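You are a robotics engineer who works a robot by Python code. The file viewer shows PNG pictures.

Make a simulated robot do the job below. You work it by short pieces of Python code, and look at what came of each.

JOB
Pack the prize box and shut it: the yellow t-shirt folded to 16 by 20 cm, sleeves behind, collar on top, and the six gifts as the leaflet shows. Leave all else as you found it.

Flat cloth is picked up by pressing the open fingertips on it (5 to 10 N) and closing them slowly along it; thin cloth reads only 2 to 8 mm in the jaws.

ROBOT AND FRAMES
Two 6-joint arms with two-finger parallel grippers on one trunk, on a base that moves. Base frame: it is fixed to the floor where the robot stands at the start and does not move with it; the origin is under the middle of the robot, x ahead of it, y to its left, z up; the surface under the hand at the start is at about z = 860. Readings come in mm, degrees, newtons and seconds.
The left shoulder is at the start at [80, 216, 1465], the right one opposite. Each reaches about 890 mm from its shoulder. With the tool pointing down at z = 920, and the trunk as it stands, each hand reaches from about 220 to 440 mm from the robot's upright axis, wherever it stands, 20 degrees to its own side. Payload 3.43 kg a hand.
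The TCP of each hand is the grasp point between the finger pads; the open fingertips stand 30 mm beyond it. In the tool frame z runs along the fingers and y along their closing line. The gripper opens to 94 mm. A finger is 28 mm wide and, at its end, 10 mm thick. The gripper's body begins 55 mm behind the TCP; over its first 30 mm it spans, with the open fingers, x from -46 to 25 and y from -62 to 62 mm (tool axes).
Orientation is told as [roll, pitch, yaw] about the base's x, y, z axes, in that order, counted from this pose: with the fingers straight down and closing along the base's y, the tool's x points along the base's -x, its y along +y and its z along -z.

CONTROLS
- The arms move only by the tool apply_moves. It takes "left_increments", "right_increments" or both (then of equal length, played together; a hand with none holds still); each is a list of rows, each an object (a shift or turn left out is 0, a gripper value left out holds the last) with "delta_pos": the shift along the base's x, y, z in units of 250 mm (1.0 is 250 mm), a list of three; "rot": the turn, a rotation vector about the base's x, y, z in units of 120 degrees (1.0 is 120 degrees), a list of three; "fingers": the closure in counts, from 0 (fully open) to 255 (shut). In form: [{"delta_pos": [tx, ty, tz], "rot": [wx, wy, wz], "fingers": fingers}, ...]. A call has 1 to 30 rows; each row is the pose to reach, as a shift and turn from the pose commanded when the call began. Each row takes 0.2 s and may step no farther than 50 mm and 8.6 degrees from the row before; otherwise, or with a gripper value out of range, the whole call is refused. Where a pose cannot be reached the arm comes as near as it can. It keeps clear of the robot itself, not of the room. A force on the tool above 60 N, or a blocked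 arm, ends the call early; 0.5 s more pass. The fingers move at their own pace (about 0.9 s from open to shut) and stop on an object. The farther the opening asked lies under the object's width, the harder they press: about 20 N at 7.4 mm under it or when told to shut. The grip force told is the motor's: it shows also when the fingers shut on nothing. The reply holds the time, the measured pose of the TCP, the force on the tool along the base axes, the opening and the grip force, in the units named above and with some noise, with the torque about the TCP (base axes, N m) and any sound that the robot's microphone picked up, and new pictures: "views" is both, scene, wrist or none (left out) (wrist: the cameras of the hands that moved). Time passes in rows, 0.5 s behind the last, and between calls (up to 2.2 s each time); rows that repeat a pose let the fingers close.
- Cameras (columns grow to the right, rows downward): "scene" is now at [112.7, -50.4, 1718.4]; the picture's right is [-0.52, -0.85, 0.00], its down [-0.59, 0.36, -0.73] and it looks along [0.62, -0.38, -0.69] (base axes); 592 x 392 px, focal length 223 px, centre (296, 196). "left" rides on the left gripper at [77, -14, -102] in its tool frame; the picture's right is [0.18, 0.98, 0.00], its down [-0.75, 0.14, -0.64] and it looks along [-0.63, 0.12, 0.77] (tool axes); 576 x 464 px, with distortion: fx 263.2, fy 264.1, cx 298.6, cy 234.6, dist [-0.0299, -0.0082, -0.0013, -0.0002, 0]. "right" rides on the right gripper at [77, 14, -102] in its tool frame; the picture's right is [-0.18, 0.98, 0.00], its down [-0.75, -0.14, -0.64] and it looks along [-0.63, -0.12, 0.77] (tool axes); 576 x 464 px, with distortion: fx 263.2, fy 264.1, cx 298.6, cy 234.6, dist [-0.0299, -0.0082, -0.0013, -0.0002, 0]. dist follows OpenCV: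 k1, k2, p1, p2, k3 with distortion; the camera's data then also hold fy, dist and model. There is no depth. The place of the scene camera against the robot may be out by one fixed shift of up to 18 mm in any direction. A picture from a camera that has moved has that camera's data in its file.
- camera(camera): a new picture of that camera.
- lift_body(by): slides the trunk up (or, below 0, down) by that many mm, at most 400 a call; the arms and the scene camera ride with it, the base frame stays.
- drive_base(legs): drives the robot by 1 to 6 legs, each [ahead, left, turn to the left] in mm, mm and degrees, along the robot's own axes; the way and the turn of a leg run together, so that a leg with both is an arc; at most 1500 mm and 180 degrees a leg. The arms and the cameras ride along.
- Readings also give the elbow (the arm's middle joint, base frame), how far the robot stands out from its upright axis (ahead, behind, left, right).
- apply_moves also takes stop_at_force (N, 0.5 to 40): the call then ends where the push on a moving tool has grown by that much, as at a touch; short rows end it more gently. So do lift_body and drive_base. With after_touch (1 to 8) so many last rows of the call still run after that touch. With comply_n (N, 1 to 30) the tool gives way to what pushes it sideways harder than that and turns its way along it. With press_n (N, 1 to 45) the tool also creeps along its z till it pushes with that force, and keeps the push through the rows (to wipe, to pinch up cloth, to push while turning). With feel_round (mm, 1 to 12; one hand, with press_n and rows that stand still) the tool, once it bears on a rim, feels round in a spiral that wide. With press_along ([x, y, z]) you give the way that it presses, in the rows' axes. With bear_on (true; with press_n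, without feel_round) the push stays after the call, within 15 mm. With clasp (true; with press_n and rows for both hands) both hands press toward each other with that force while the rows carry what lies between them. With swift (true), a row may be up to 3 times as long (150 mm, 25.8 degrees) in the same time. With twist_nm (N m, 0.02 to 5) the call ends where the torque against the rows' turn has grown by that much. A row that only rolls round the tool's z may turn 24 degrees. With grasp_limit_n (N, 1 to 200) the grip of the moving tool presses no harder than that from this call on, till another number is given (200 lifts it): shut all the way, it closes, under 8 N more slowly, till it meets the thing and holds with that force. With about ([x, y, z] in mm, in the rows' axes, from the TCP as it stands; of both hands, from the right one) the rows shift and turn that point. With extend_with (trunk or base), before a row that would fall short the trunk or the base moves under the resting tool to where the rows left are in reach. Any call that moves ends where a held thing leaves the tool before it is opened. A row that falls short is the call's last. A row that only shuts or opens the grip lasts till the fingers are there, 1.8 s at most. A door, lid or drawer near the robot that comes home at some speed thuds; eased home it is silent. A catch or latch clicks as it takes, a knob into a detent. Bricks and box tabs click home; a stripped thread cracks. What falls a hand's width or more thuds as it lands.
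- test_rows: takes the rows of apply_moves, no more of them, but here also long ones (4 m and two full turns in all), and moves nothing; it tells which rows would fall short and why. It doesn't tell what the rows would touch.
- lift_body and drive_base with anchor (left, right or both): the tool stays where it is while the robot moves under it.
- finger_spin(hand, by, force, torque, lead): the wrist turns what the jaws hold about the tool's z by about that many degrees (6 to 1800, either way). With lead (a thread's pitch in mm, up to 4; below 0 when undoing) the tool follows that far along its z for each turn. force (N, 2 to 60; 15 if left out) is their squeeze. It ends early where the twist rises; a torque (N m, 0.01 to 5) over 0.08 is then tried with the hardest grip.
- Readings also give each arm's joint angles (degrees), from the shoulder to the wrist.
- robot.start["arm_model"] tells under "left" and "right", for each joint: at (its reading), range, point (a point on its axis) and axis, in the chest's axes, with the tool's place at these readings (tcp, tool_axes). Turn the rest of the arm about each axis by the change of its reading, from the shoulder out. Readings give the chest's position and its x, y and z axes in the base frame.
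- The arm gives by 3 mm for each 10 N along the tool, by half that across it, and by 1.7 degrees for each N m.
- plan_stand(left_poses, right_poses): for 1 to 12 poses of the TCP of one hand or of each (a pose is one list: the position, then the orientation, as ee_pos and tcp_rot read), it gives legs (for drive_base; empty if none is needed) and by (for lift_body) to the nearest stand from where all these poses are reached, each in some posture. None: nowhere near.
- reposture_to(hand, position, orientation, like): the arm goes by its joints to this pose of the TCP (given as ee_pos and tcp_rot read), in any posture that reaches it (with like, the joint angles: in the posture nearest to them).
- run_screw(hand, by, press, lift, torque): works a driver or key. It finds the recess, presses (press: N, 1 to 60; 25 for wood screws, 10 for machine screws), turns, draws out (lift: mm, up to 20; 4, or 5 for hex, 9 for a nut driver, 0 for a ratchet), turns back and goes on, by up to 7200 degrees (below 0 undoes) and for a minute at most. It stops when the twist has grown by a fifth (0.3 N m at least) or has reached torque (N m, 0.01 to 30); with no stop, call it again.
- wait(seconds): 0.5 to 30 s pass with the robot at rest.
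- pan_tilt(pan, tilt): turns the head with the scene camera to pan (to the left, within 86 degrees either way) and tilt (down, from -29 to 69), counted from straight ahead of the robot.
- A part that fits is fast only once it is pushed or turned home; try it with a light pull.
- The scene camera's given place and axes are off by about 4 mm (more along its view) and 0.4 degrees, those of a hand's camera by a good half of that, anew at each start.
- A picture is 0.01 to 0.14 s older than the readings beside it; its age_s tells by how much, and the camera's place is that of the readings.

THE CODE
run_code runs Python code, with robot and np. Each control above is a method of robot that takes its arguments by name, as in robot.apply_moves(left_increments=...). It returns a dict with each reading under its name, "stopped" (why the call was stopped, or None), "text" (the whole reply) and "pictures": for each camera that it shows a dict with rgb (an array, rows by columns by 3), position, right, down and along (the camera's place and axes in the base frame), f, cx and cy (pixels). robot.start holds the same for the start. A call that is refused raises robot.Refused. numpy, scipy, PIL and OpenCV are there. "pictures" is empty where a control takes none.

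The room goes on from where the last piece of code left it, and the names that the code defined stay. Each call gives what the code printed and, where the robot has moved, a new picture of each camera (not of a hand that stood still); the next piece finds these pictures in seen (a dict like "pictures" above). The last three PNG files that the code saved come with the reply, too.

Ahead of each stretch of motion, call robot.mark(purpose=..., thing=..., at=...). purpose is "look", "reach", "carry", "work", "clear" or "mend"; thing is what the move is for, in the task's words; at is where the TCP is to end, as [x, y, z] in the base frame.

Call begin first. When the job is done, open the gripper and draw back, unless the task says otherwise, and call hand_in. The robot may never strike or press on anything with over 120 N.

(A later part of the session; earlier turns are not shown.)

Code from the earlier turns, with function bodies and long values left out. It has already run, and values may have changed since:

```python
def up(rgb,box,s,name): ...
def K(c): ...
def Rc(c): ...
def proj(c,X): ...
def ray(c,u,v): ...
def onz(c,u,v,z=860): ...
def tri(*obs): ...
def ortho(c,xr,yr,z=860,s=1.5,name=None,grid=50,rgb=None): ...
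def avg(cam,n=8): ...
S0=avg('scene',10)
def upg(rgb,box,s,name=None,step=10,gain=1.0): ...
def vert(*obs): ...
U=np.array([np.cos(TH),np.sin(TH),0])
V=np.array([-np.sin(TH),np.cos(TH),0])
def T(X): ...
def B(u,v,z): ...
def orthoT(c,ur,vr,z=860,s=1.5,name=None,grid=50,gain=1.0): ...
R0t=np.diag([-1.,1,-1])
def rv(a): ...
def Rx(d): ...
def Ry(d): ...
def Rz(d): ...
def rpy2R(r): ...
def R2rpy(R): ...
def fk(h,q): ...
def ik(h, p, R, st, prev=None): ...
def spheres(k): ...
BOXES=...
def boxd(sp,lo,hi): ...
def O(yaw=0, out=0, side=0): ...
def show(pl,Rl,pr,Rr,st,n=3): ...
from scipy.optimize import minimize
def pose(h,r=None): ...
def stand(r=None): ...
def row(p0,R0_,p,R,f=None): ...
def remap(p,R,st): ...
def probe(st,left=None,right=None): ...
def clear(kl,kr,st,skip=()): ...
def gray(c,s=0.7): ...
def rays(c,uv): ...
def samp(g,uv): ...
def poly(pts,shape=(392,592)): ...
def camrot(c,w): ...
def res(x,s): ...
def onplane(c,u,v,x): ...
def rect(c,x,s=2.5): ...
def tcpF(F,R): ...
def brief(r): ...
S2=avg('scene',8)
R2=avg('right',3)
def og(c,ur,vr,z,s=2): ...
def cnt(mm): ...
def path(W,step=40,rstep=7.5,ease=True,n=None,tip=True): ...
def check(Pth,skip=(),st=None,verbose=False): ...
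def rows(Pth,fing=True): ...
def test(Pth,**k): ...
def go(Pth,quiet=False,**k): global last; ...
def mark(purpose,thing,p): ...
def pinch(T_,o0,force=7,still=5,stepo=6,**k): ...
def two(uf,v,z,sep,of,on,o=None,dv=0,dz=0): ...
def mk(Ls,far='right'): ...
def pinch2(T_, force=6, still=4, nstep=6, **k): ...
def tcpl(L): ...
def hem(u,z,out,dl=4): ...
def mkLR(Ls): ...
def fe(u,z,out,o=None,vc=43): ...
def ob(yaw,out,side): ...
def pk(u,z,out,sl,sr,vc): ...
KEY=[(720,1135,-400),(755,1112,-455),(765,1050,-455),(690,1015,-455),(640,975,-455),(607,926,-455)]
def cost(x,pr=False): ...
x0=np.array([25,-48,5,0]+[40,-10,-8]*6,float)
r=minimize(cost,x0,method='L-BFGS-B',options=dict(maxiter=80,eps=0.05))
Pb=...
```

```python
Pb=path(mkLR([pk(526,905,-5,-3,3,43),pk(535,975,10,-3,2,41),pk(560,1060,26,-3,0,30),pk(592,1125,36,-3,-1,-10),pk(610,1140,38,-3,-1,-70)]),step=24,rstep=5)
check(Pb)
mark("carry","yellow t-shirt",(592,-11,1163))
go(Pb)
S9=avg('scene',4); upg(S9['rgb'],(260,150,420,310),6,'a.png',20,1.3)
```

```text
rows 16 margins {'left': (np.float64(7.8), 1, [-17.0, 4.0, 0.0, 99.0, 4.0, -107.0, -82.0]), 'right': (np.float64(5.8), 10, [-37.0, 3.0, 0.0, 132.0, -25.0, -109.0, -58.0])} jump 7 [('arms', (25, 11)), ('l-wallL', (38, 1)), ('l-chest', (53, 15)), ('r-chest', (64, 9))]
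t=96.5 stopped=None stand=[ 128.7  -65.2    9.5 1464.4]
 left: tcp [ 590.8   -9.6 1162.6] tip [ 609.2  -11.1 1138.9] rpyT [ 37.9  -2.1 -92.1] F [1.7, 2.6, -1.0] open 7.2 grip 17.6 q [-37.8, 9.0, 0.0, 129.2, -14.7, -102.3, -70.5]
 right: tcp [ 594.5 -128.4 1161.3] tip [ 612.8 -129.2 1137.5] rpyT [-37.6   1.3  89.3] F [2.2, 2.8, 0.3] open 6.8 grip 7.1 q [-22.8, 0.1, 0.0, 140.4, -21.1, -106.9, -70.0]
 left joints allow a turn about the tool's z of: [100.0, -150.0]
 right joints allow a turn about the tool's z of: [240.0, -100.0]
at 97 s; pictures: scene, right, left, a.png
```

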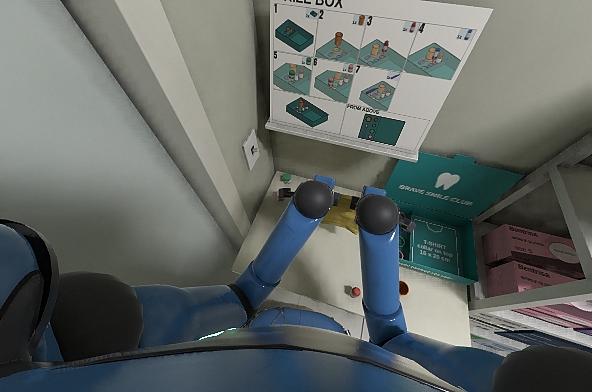

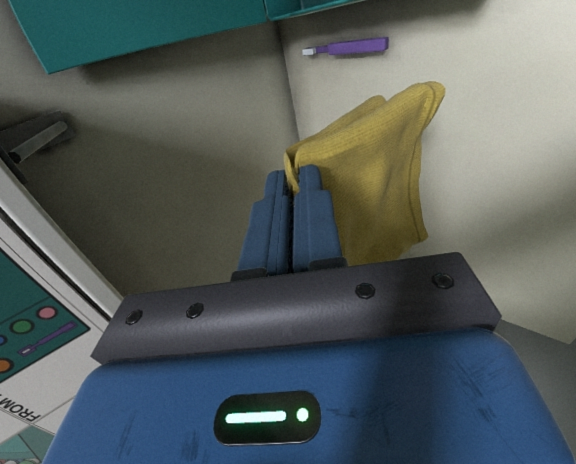

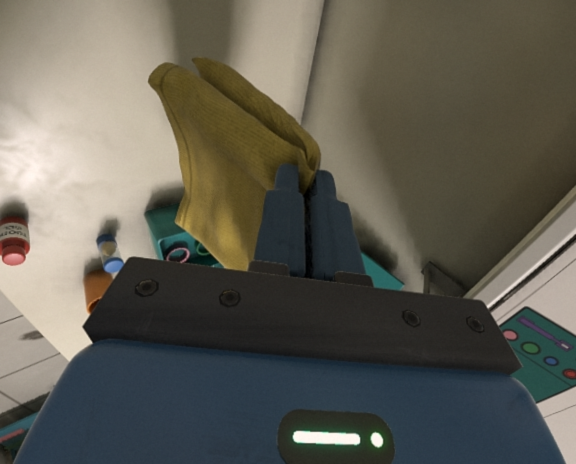

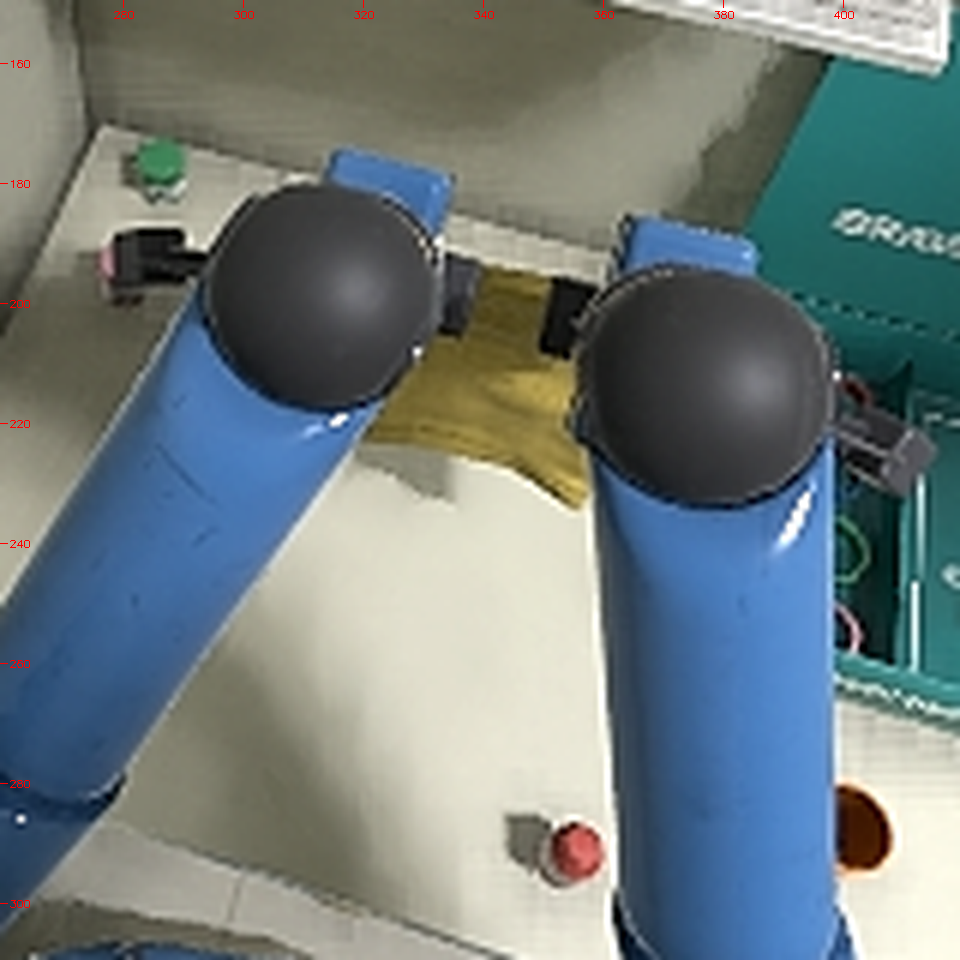

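```python
LH=avg('left',3); RG=avg('right',3)
def onv(c,u,v,v0):
    d=ray(c,u,v); o=np.array(c['position'],float); return T(o+d*(v0-o@V)/(d@V))
def onu(c,u,v,u0):
    d=ray(c,u,v); o=np.array(c['position'],float); return T(o+d*(u0-o@U)/(d@U))
x,e=tri((RG,440,84),(LH,177,222)); print('hem right corner',T(x),e)
x,e=tri((RG,427,236),(LH,155,70)); print('hem left corner',T(x),e)
for v0 in (-135,-145,-155): print('R shoulder',onv(RG,382,97,v0))
for v0 in (0,10,20): print('L shoulder',onv(LH,195,59,v0))
upg(RG['rgb'],(260,60,470,280),4,'a.png',20,1.5); upg(LH['rgb'],(120,40,340,280),4,'b.png',20,1.7)
upg(LH['rgb'],(480,270,576,420),7,'c.png',20,1.5)
```

```text
hem right corner [ 580.2 -147.4  983.2] [array([ 3.5, -0.2]), array([ 2.3, -0.3])]
hem left corner [578.1   9.6 982.4] [array([-1.5, -0.2]), array([-2.3, -0.1])]
R shoulder [ 637.5 -135.   970.6]
R shoulder [ 619.9 -145.  1010.4]
R shoulder [ 602.3 -155.  1050.2]
L shoulder [643.1  -0.  899.7]
L shoulder [626.   10.  945.5]
L shoulder [608.8  20.  991.4]
at 97 s; pictures: a.png, b.png, c.png
```

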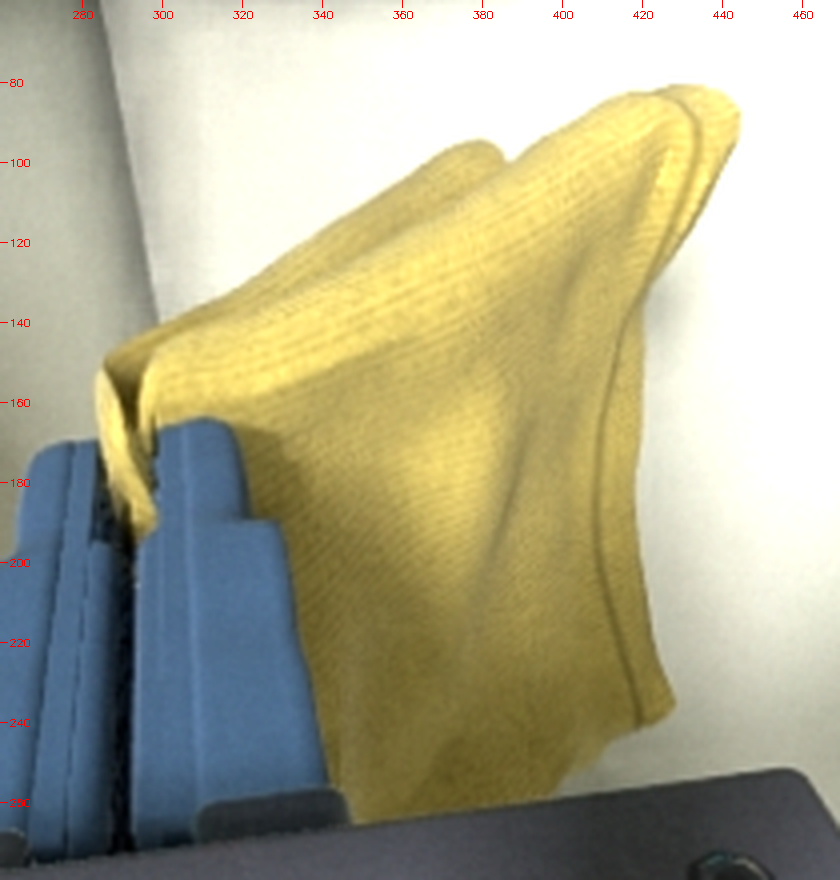

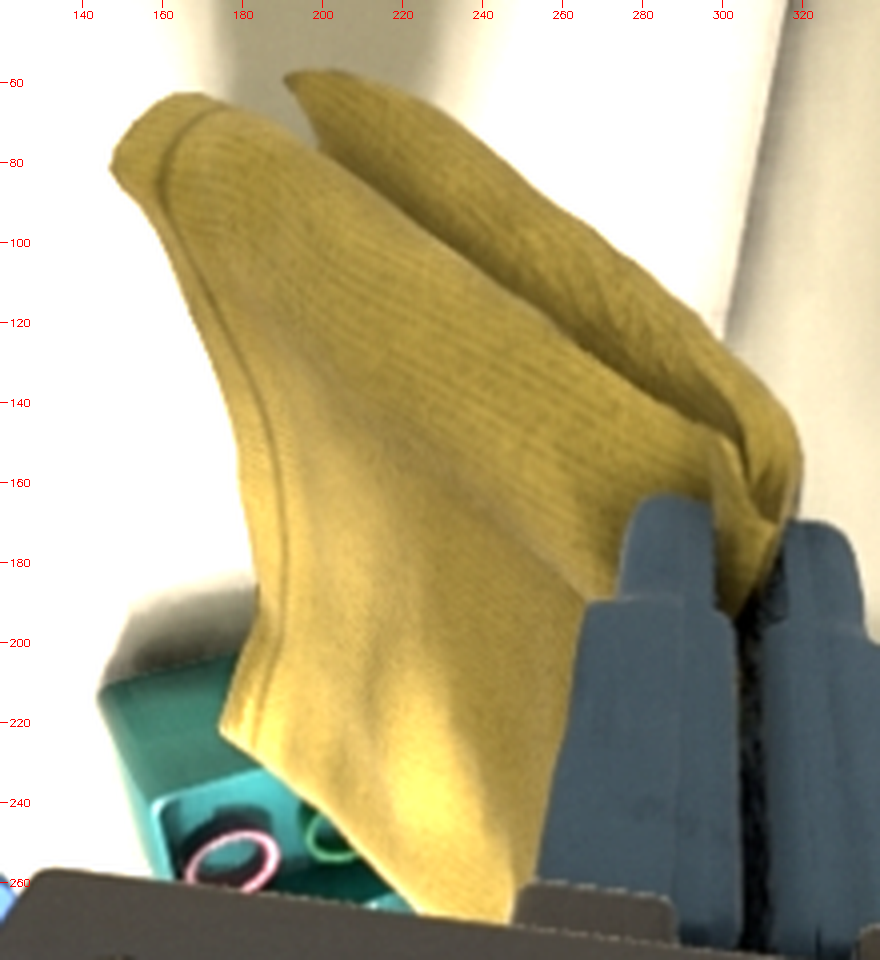

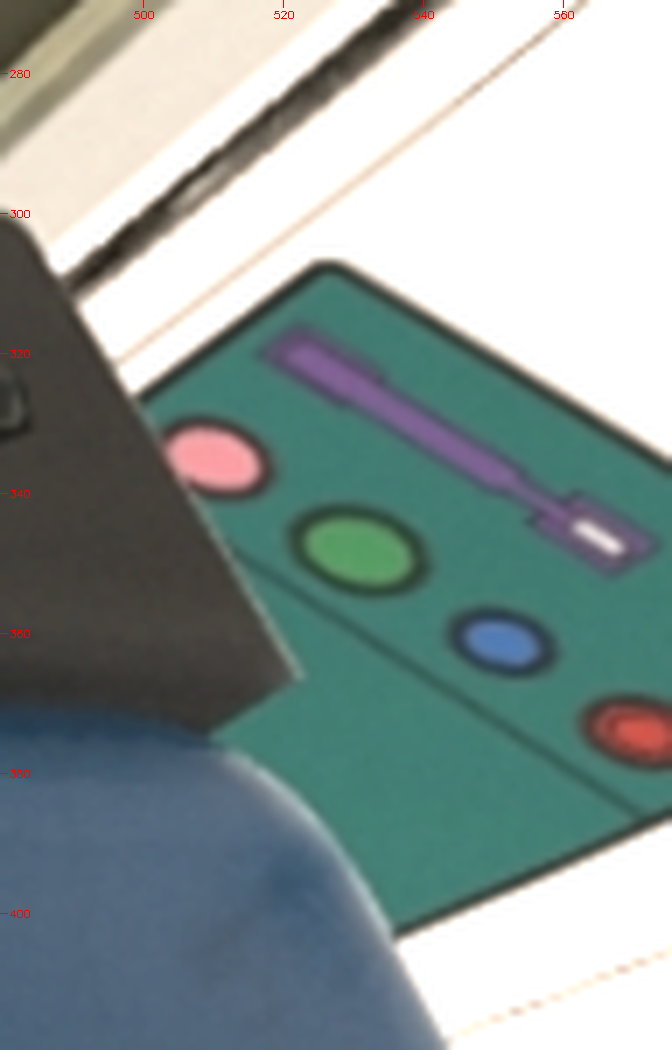

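```python
def leg(du,dv,turn=0):
    d=Rz(-stand()[2])@np.array([du,dv,0.]); return [float(d[0]),float(d[1]),turn]
mark("carry","yellow t-shirt",(583,-160,1163))
last=robot.drive_base(legs=[leg(-8,-152)]); brief(last)
S10=avg('scene',6); LH=avg('left',2); RG=avg('right',2)
orthoT(S10,(340,900),(-700,-50),z=865,s=1.8,name='a.png',gain=1.3)
orthoT(RG,(500,860),(-600,-150),z=865,s=2.4,name='b.png',gain=1.4,grid=20)
```

```text
t=99.0 stopped=None stand=[ 120.9 -213.5    9.4 1464.4]
 left: tcp [ 582.8 -154.3 1161.9] tip [ 601.1 -155.7 1138.2] rpyT [ 37.8  -2.4 -91.1] F [2.3, -0.8, -0.3] open 7.2 grip 17.8 q [-37.9, 9.1, 0.0, 129.1, -14.9, -102.3, -70.1]
 right: tcp [ 587.2 -273.3 1161.2] tip [ 605.5 -274.  1137.4] rpyT [-37.6   1.4  89.7] F [3.2, 1.4, -1.4] open 6.8 grip 7.2 q [-22.8, 0.1, 0.0, 140.4, -21.2, -106.9, -70.0]
at 99 s; pictures: scene, right, left, a.png, b.png
```

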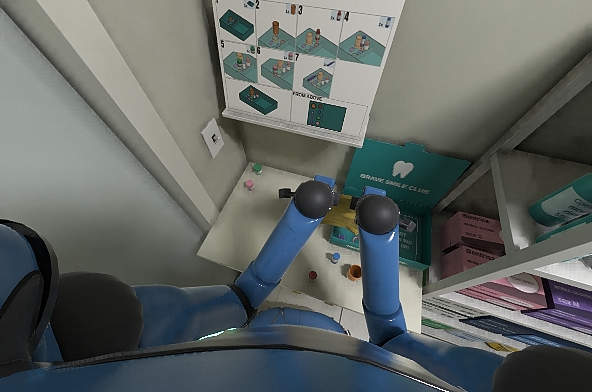

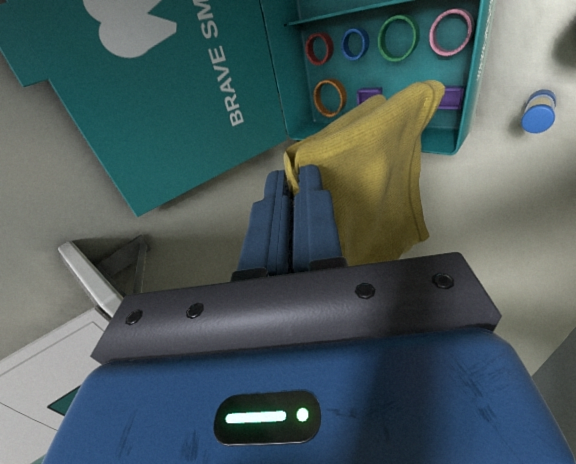

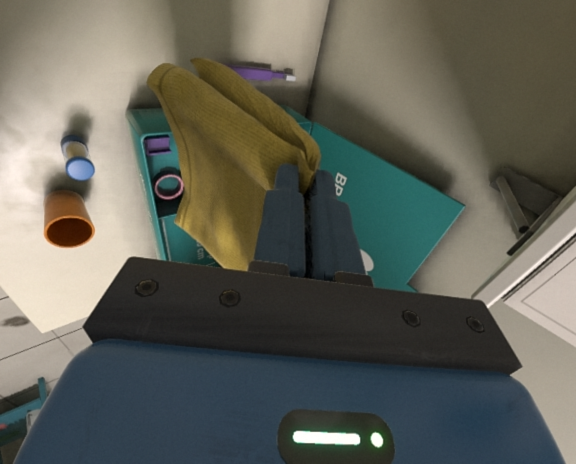

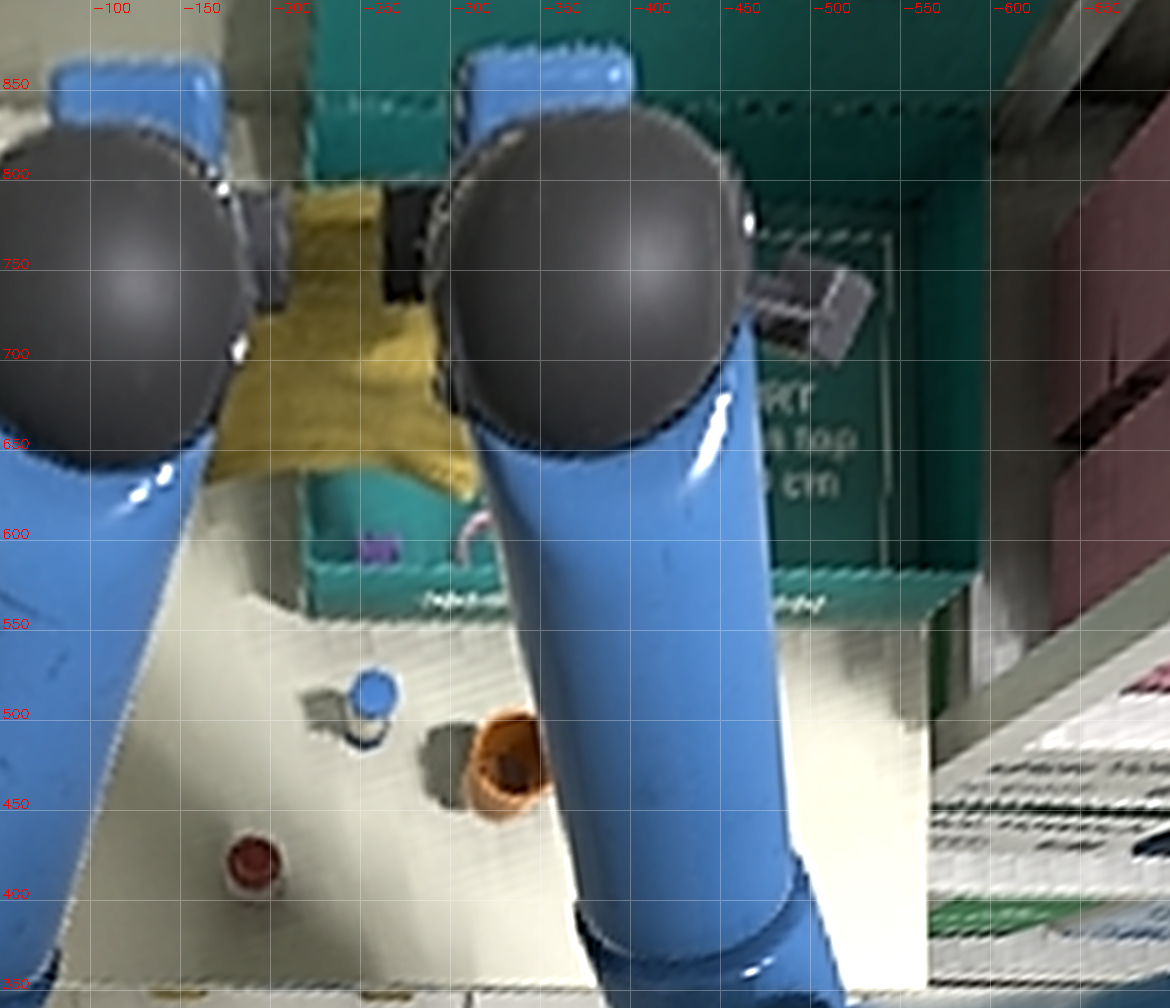

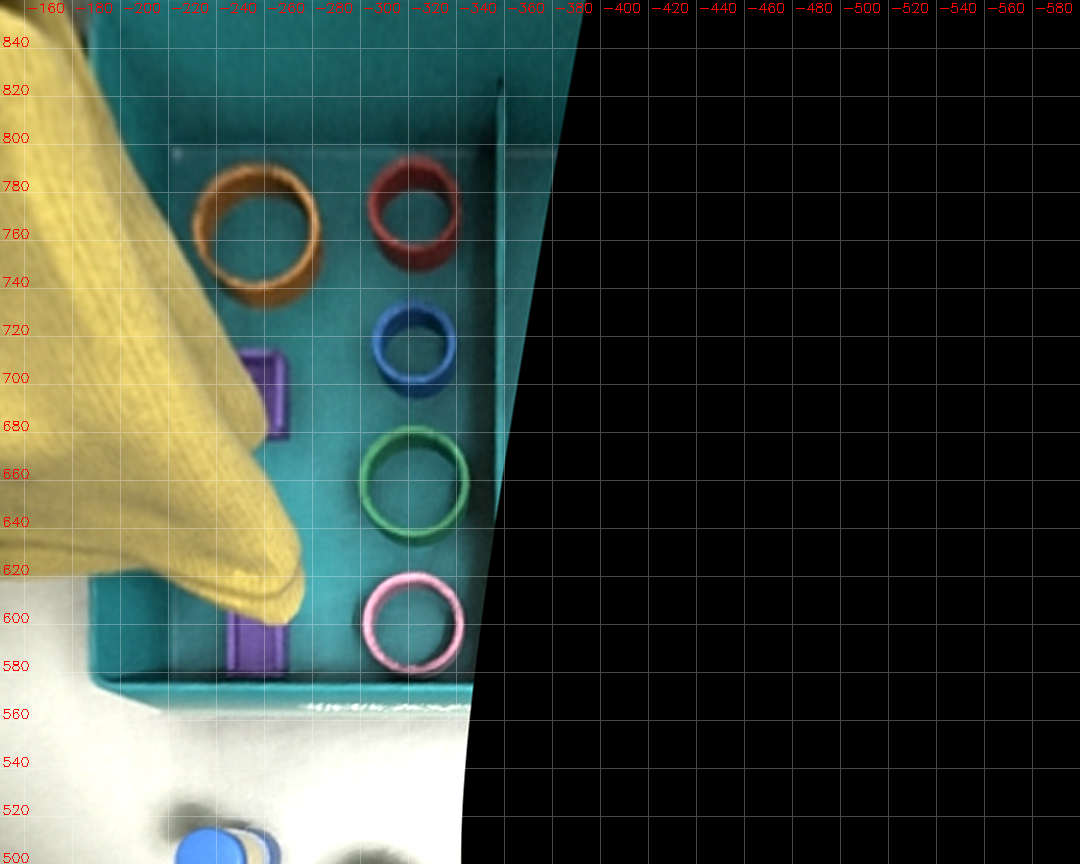

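```python
Pb=path(mkLR([pk(655,1138,42,-3,-2,-300),pk(712,1130,54,-4,-3,-390),pk(738,1112,66,-5,-4,-450),pk(748,1085,63,-4,-3,-458),pk(752,1066,59,-3,-2,-458)]),step=22,rstep=5)
test(Pb)
```

```text
rows 16 margins {'left': (np.float64(13.3), 0, [-39.0, 10.0, 0.0, 127.0, -15.0, -102.0, -69.0]), 'right': (np.float64(6.8), 0, [-20.0, 0.0, 0.0, 140.0, -20.0, -106.0, -72.0])} jump 8 [('r-board', (12, 10)), ('arms', (23, 6)), ('r-post', (33, 14)), ('l-chest', (44, 11))]
every row is in reach
at 100 s; pictures: scene
```

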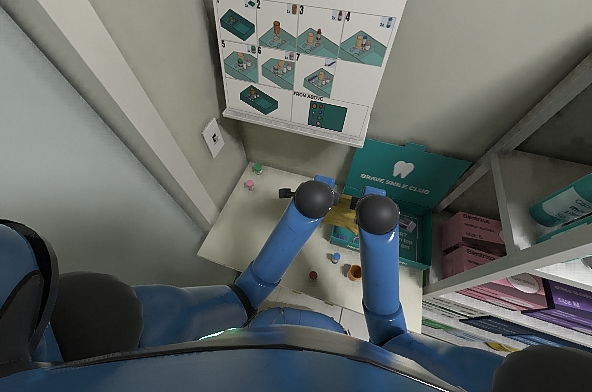

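```python
Pb=path(mkLR([pk(662,1134,50,-3,-2,-300),pk(716,1116,64,-4,-3,-385),pk(738,1106,68,-5,-4,-448),pk(747,1084,63,-4,-3,-458),pk(750,1066,59,-3,-2,-458)]),step=22,rstep=5)
check(Pb)
mark("carry","yellow t-shirt",(724,-400,1081))
go(Pb)
LH=avg('left',2); RG=avg('right',2); S11=avg('scene',4)
upg(S11['rgb'],(320,130,480,290),6,'a.png',20,1.4)
upg(RG['rgb'],(230,0,530,280),3,'b.png',20,1.6); upg(LH['rgb'],(60,0,360,280),3,'c.png',20,1.6)
```

```text
rows 16 margins {'left': (np.float64(14.9), 0, [-39.0, 10.0, 0.0, 127.0, -16.0, -100.0, -69.0]), 'right': (np.float64(6.7), 0, [-21.0, -1.0, 0.0, 140.0, -20.0, -104.0, -71.0])} jump 7 [('arms', (23, 3)), ('r-board', (29, 15)), ('l-chest', (32, 8)), ('r-post', (33, 15))]
t=104.2 stopped=None stand=[ 120.4 -217.8    9.4 1464.4]
 left: tcp [ 723.4 -401.2 1082.1] tip [ 749.2 -402.7 1066.7] rpyT [ 59.1  -1.5 -92.4] F [3.0, 1.0, -2.6] open 7.2 grip 16.8 q [-55.7, 34.3, 0.0, 62.6, -44.8, -55.6, -33.6]
 right: tcp [ 726.9 -518.8 1081.6] tip [ 752.6 -519.8 1066.2] rpyT [-59.1   0.8  88.1] F [3.2, 0.5, -0.5] open 6.4 grip 6.2 q [26.4, -2.4, 0.0, 114.7, 15.0, -54.9, -107.1]
 left joints allow a turn about the tool's z of: [130.0, -150.0]
 right joints allow a turn about the tool's z of: [280.0, -60.0]
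at 104 s; pictures: scene, right, left, a.png, b.png, c.png
```

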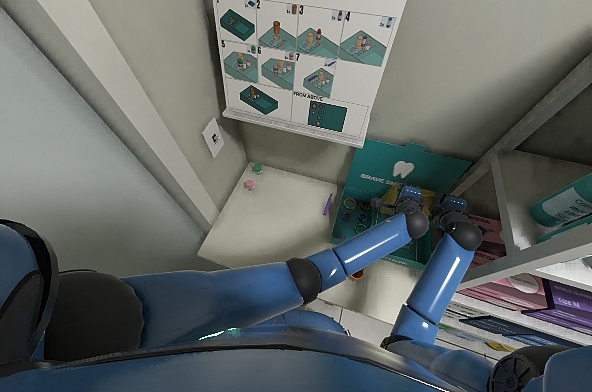

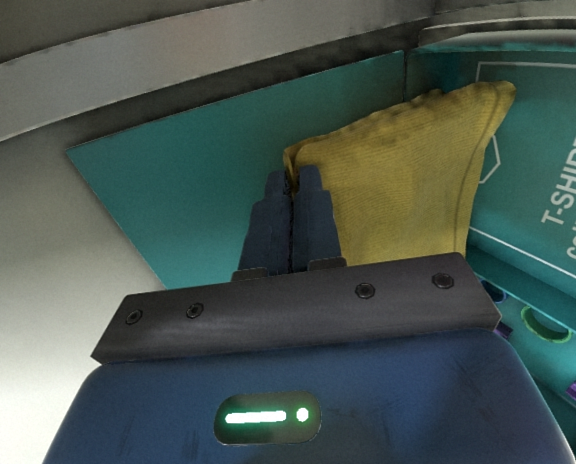

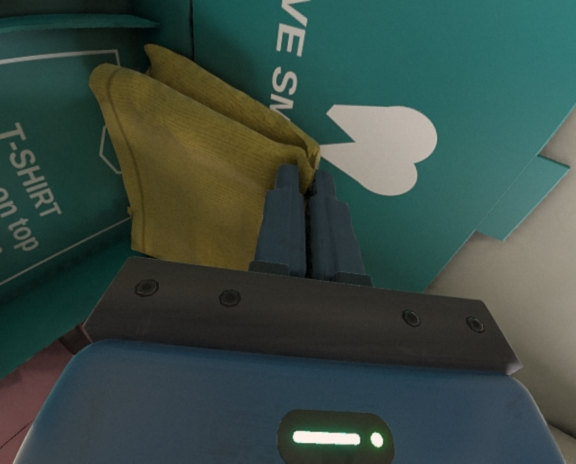

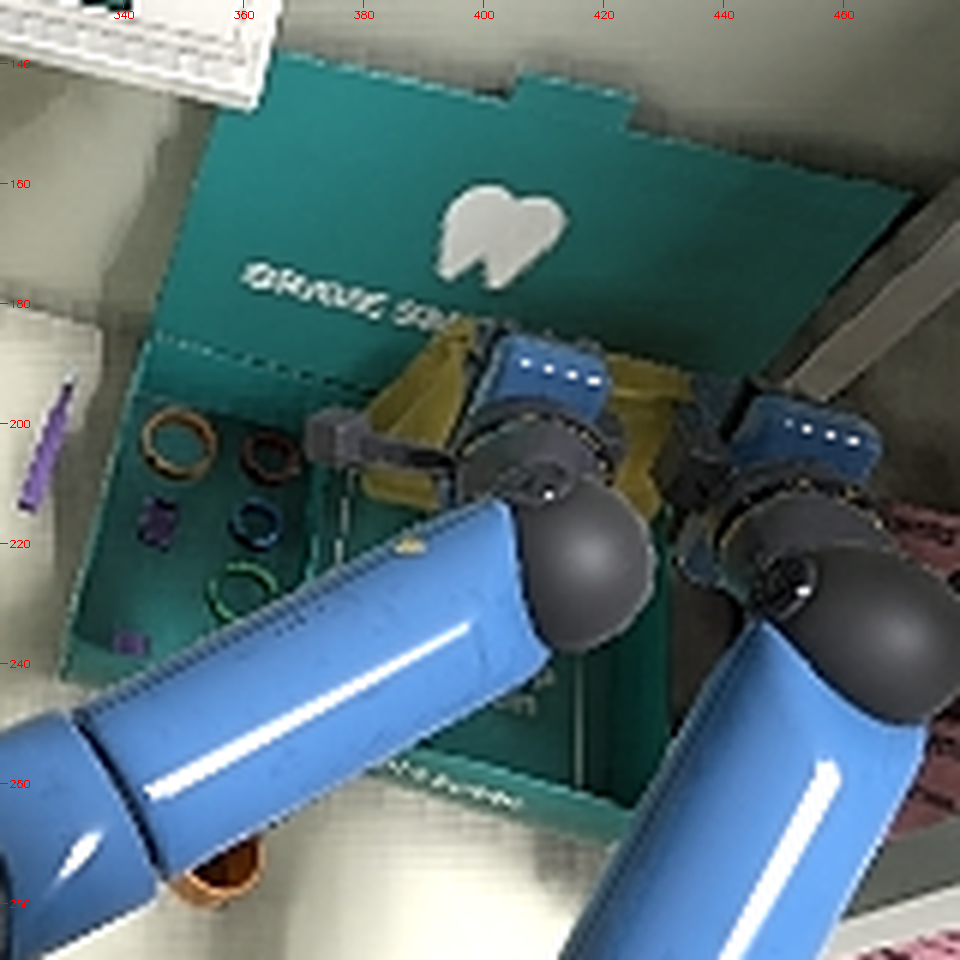

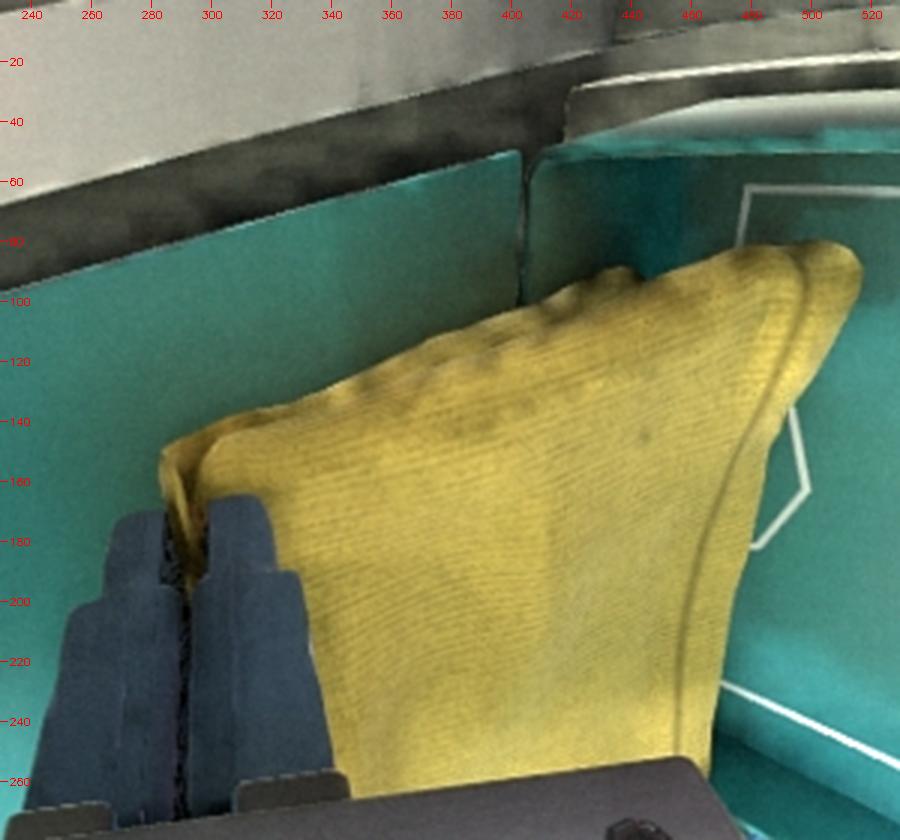

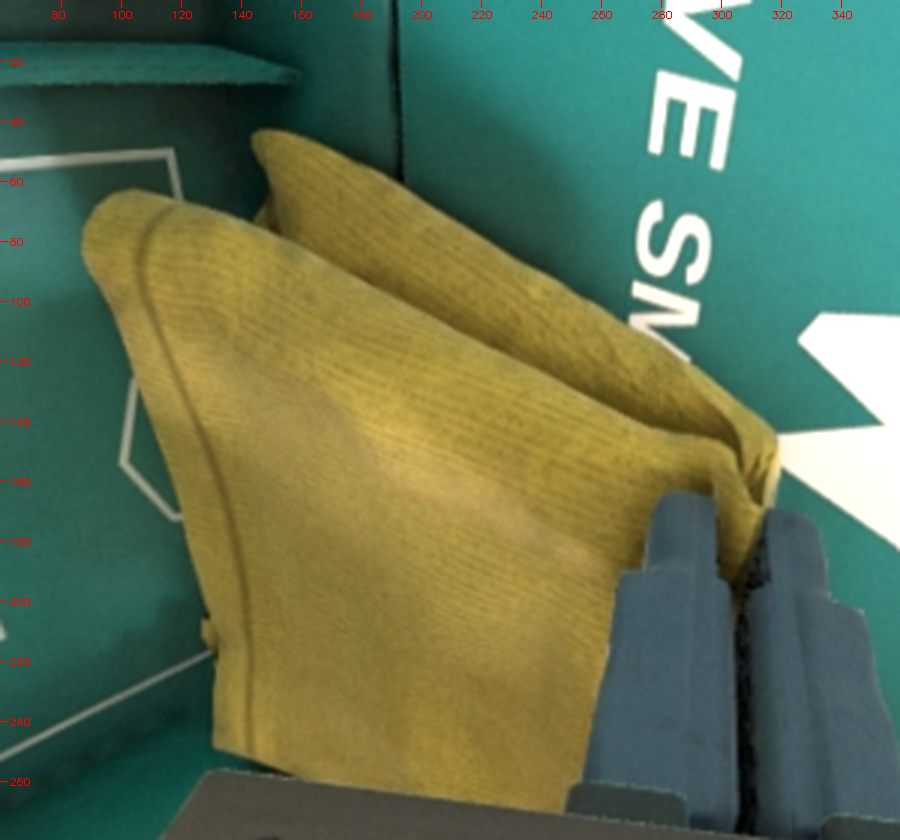

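```python
print('outline far-left',T(onz(LH,116.5,49.5,864)),' far-right',T(onz(RG,478,62,864)),T(onz(LH,131,217,864)))
print('outline left line by right cam',T(onz(RG,470,227,864)),T(onz(RG,528,252,864)))
x,e=tri((LH,144,45),(S11,379.5,199)); print('L shoulder',T(x),e)
x,e=tri((LH,90,72),(S11,380,211)); print('L hem',T(x),e)
for z in (880,890,900,910): print(z,'collar R',T(onz(LH,127,210,z)),'R shoulder',T(onz(RG,438,89,z)),'L shoulder',T(onz(LH,144,45,z)),'hemR',T(onz(LH,131,248,z)),T(onz(RG,515,86,z)))
print('hinge',[T(onz(LH,191,10,z)) for z in (930,935,940)], T(onz(RG,403,90,935)))
```

```text
outline far-left [ 777.2 -378.1  864. ]  far-right [ 780.3 -544.9  864. ] [ 750.8 -543.5  864. ]
outline left line by right cam [ 755.5 -382.   864. ] [ 695.5 -383.8  864. ]
L shoulder [ 558.2 -296.3 1229.3] [array([-10144., -10045.]), array([-0.2, -0.1])]
L hem [ 731.8 -380.4  906. ] [array([-0.1, -0.3]), array([ 0., -0.])]
880 collar R [ 741.5 -518.8  880. ] R shoulder [ 805.1 -525.8  880. ] L shoulder [ 792.4 -372.3  880. ] hemR [ 732.8 -570.4  880. ] [ 739.4 -532.   880. ]
890 collar R [ 736.9 -510.5  890. ] R shoulder [ 797.9 -528.4  890. ] L shoulder [ 785.7 -370.1  890. ] hemR [ 728.6 -560.   890. ] [ 734.9 -534.4  890. ]
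900 collar R [ 732.3 -502.2  900. ] R shoulder [ 790.7 -531.1  900. ] L shoulder [ 779.  -367.9  900. ] hemR [ 724.3 -549.6  900. ] [ 730.4 -536.8  900. ]
910 collar R [ 727.8 -493.9  910. ] R shoulder [ 783.5 -533.8  910. ] L shoulder [ 772.3 -365.7  910. ] hemR [ 720.1 -539.1  910. ] [ 725.9 -539.2  910. ]
hinge [array([ 799.9, -340.5,  930. ]), array([ 795.4, -340. ,  935. ]), array([ 791. , -339.4,  940. ])] [ 797.6 -538.1  935. ]
at 104 s; pictures: none, as the robot has not moved
```

```python
Pfull=path(mkLR([pk(754,1048,56,-3,-2,-460),pk(734,1031,49,-3,-2,-460),pk(704,1011,39,-3,-2,-460),pk(664,979,26,-3,-2,-460),pk(630,941,14,-3,-2,-460),pk(609,908,6,-3,-2,-460)]),step=16,rstep=4.5)
test(Pfull)
for i,(p,R,o) in enumerate(Pfull['left']): print(i,(p+30*R[:,2]).round())
```

```text
rows 15 margins {'left': (np.float64(10.6), 14, [-53.0, 42.0, 0.0, 41.0, -2.0, -76.0, -46.0]), 'right': (np.float64(17.8), 14, [24.0, 2.0, 0.0, 102.0, -0.0, -97.0, -105.0])} jump 5 [('arms', (23, 0)), ('r-board', (25, 5)), ('r-pinkb', (27, 14)), ('r-post', (33, 0))]
every row is in reach
0 [ 753. -402. 1058.]
1 [ 752. -402. 1043.]
2 [ 738. -402. 1033.]
3 [ 725. -402. 1025.]
4 [ 712. -402. 1016.]
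5 [ 699. -402. 1007.]
6 [ 686. -402.  997.]
7 [ 673. -402.  987.]
8 [ 660. -402.  975.]
9 [ 648. -402.  963.]
10 [ 637. -402.  950.]
11 [ 627. -402.  937.]
12 [ 618. -402.  923.]
13 [ 612. -402.  913.]
14 [ 609. -402.  908.]
at 105 s; pictures: scene
```

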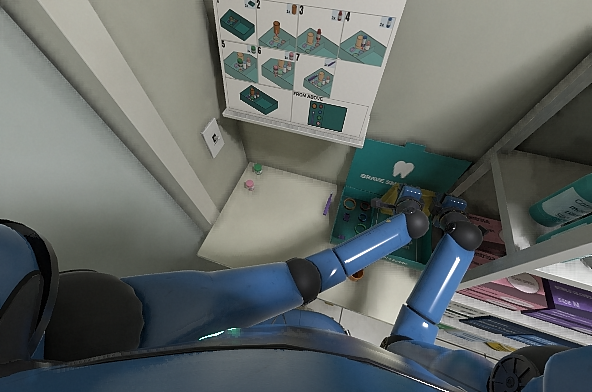

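```python
mark("carry","yellow t-shirt",(606,-400,938))
go({h:L[:10] for h,L in Pfull.items()})
LH=avg('left',2); RG=avg('right',2); S11=avg('scene',4)
upg(S11['rgb'],(320,150,480,310),6,'a.png',20,1.4)
upg(RG['rgb'],(60,0,460,280),3,'b.png',20,1.6); upg(LH['rgb'],(160,0,560,280),3,'c.png',20,1.6)
```

```text
t=107.4 stopped=None stand=[ 120.4 -217.6    9.4 1464.4]
 left: tcp [ 637.6 -399.9  990.6] tip [ 648.2 -401.5  962.6] rpyT [ 20.7  -2.8 -91.4] F [1.7, 1.4, 1.7] open 6.8 grip 16.0 q [-54.3, 36.7, 0.0, 57.6, -12.4, -77.3, -45.3]
 right: tcp [ 640.4 -517.8  990.8] tip [ 651.  -518.7  962.7] rpyT [-20.7   1.7  89.5] F [3.1, 1.9, -0.3] open 4.8 grip 19.5 q [25.6, -0.1, 0.0, 111.4, 3.9, -90.8, -105.0]
 left joints allow a turn about the tool's z of: [120.0, -150.0]
 right joints allow a turn about the tool's z of: [270.0, -60.0]
at 107 s; pictures: scene, right, left, a.png, b.png, c.png
```

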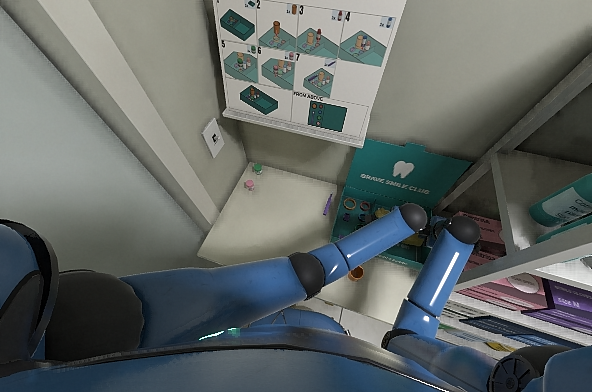

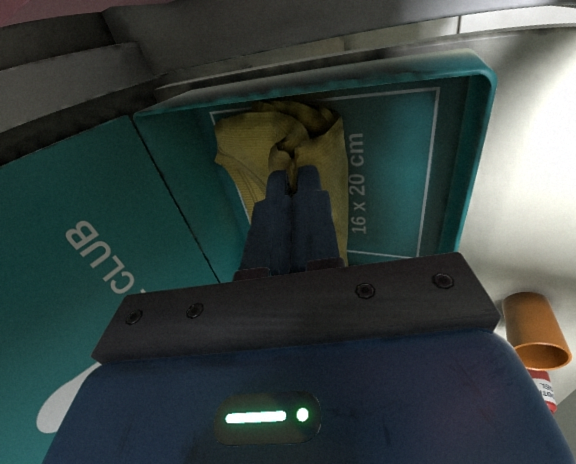

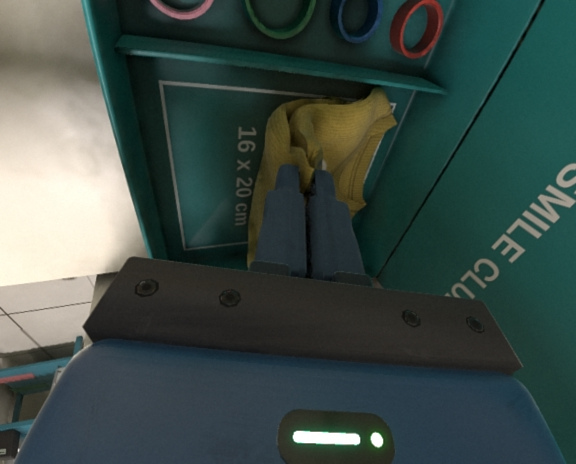

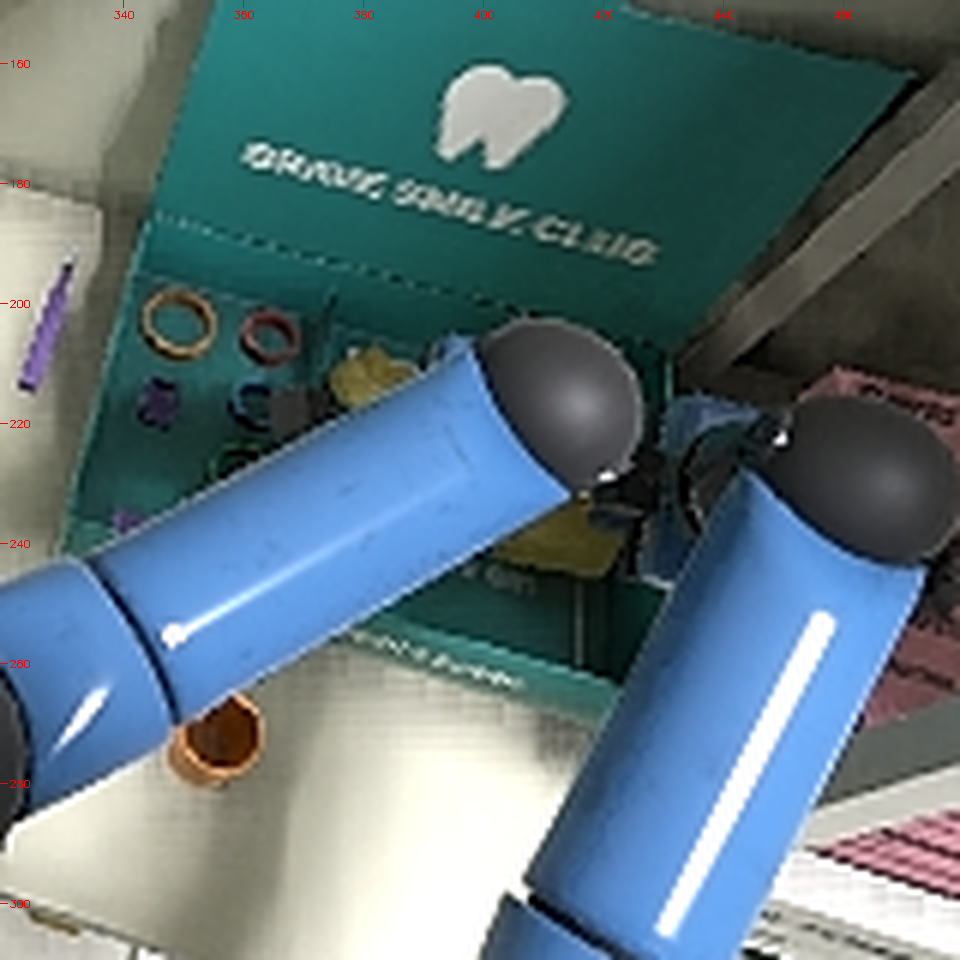

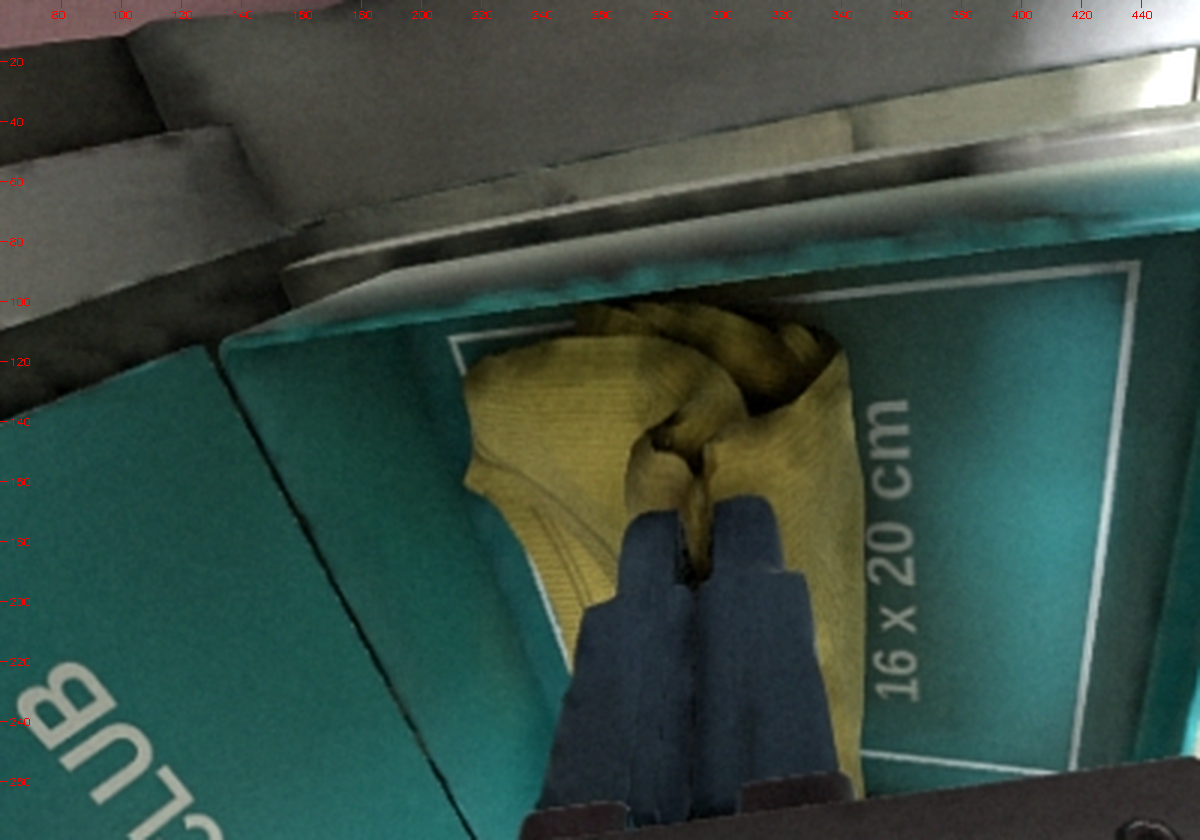

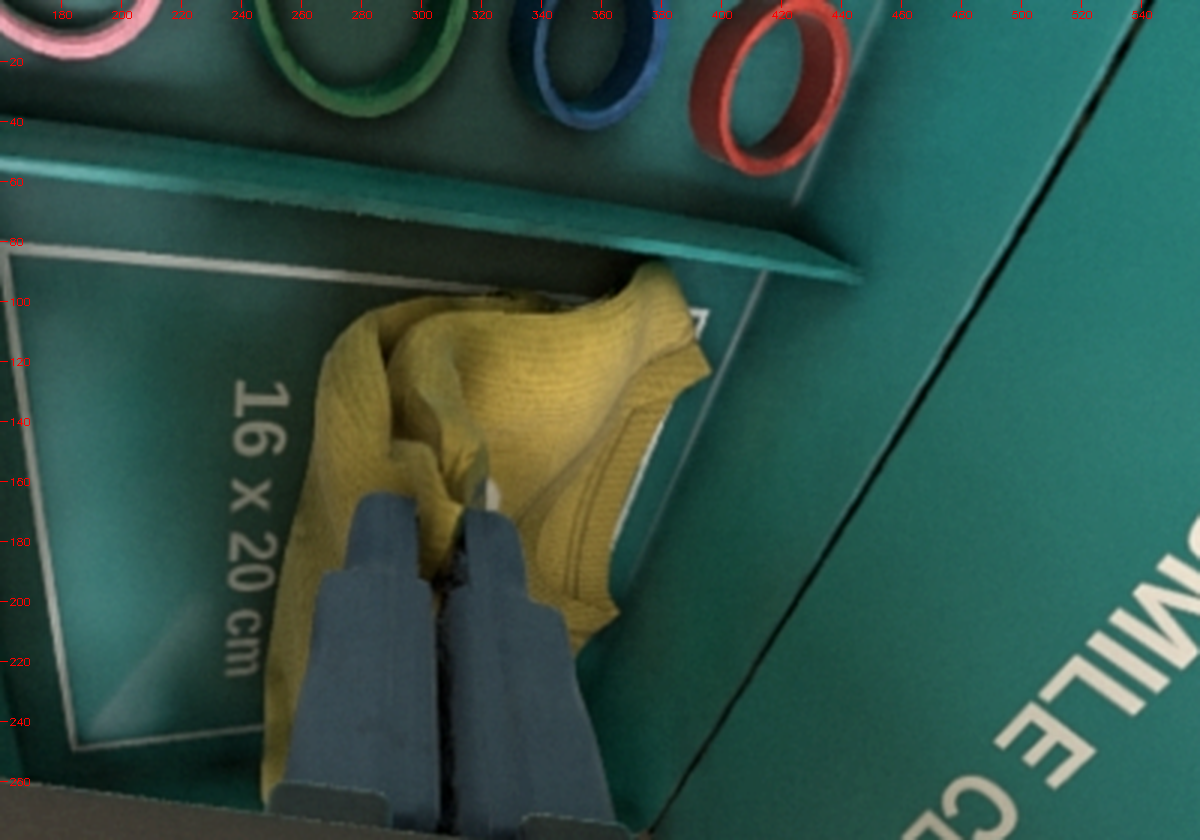

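```python
orthoT(LH,(540,820),(-580,-300),z=868,s=3.3,name='a.png',grid=20,gain=1.7)
orthoT(RG,(540,820),(-600,-320),z=868,s=3.3,name='b.png',grid=20,gain=2.0)
```

```text
at 107 s; pictures: a.png, b.png
```

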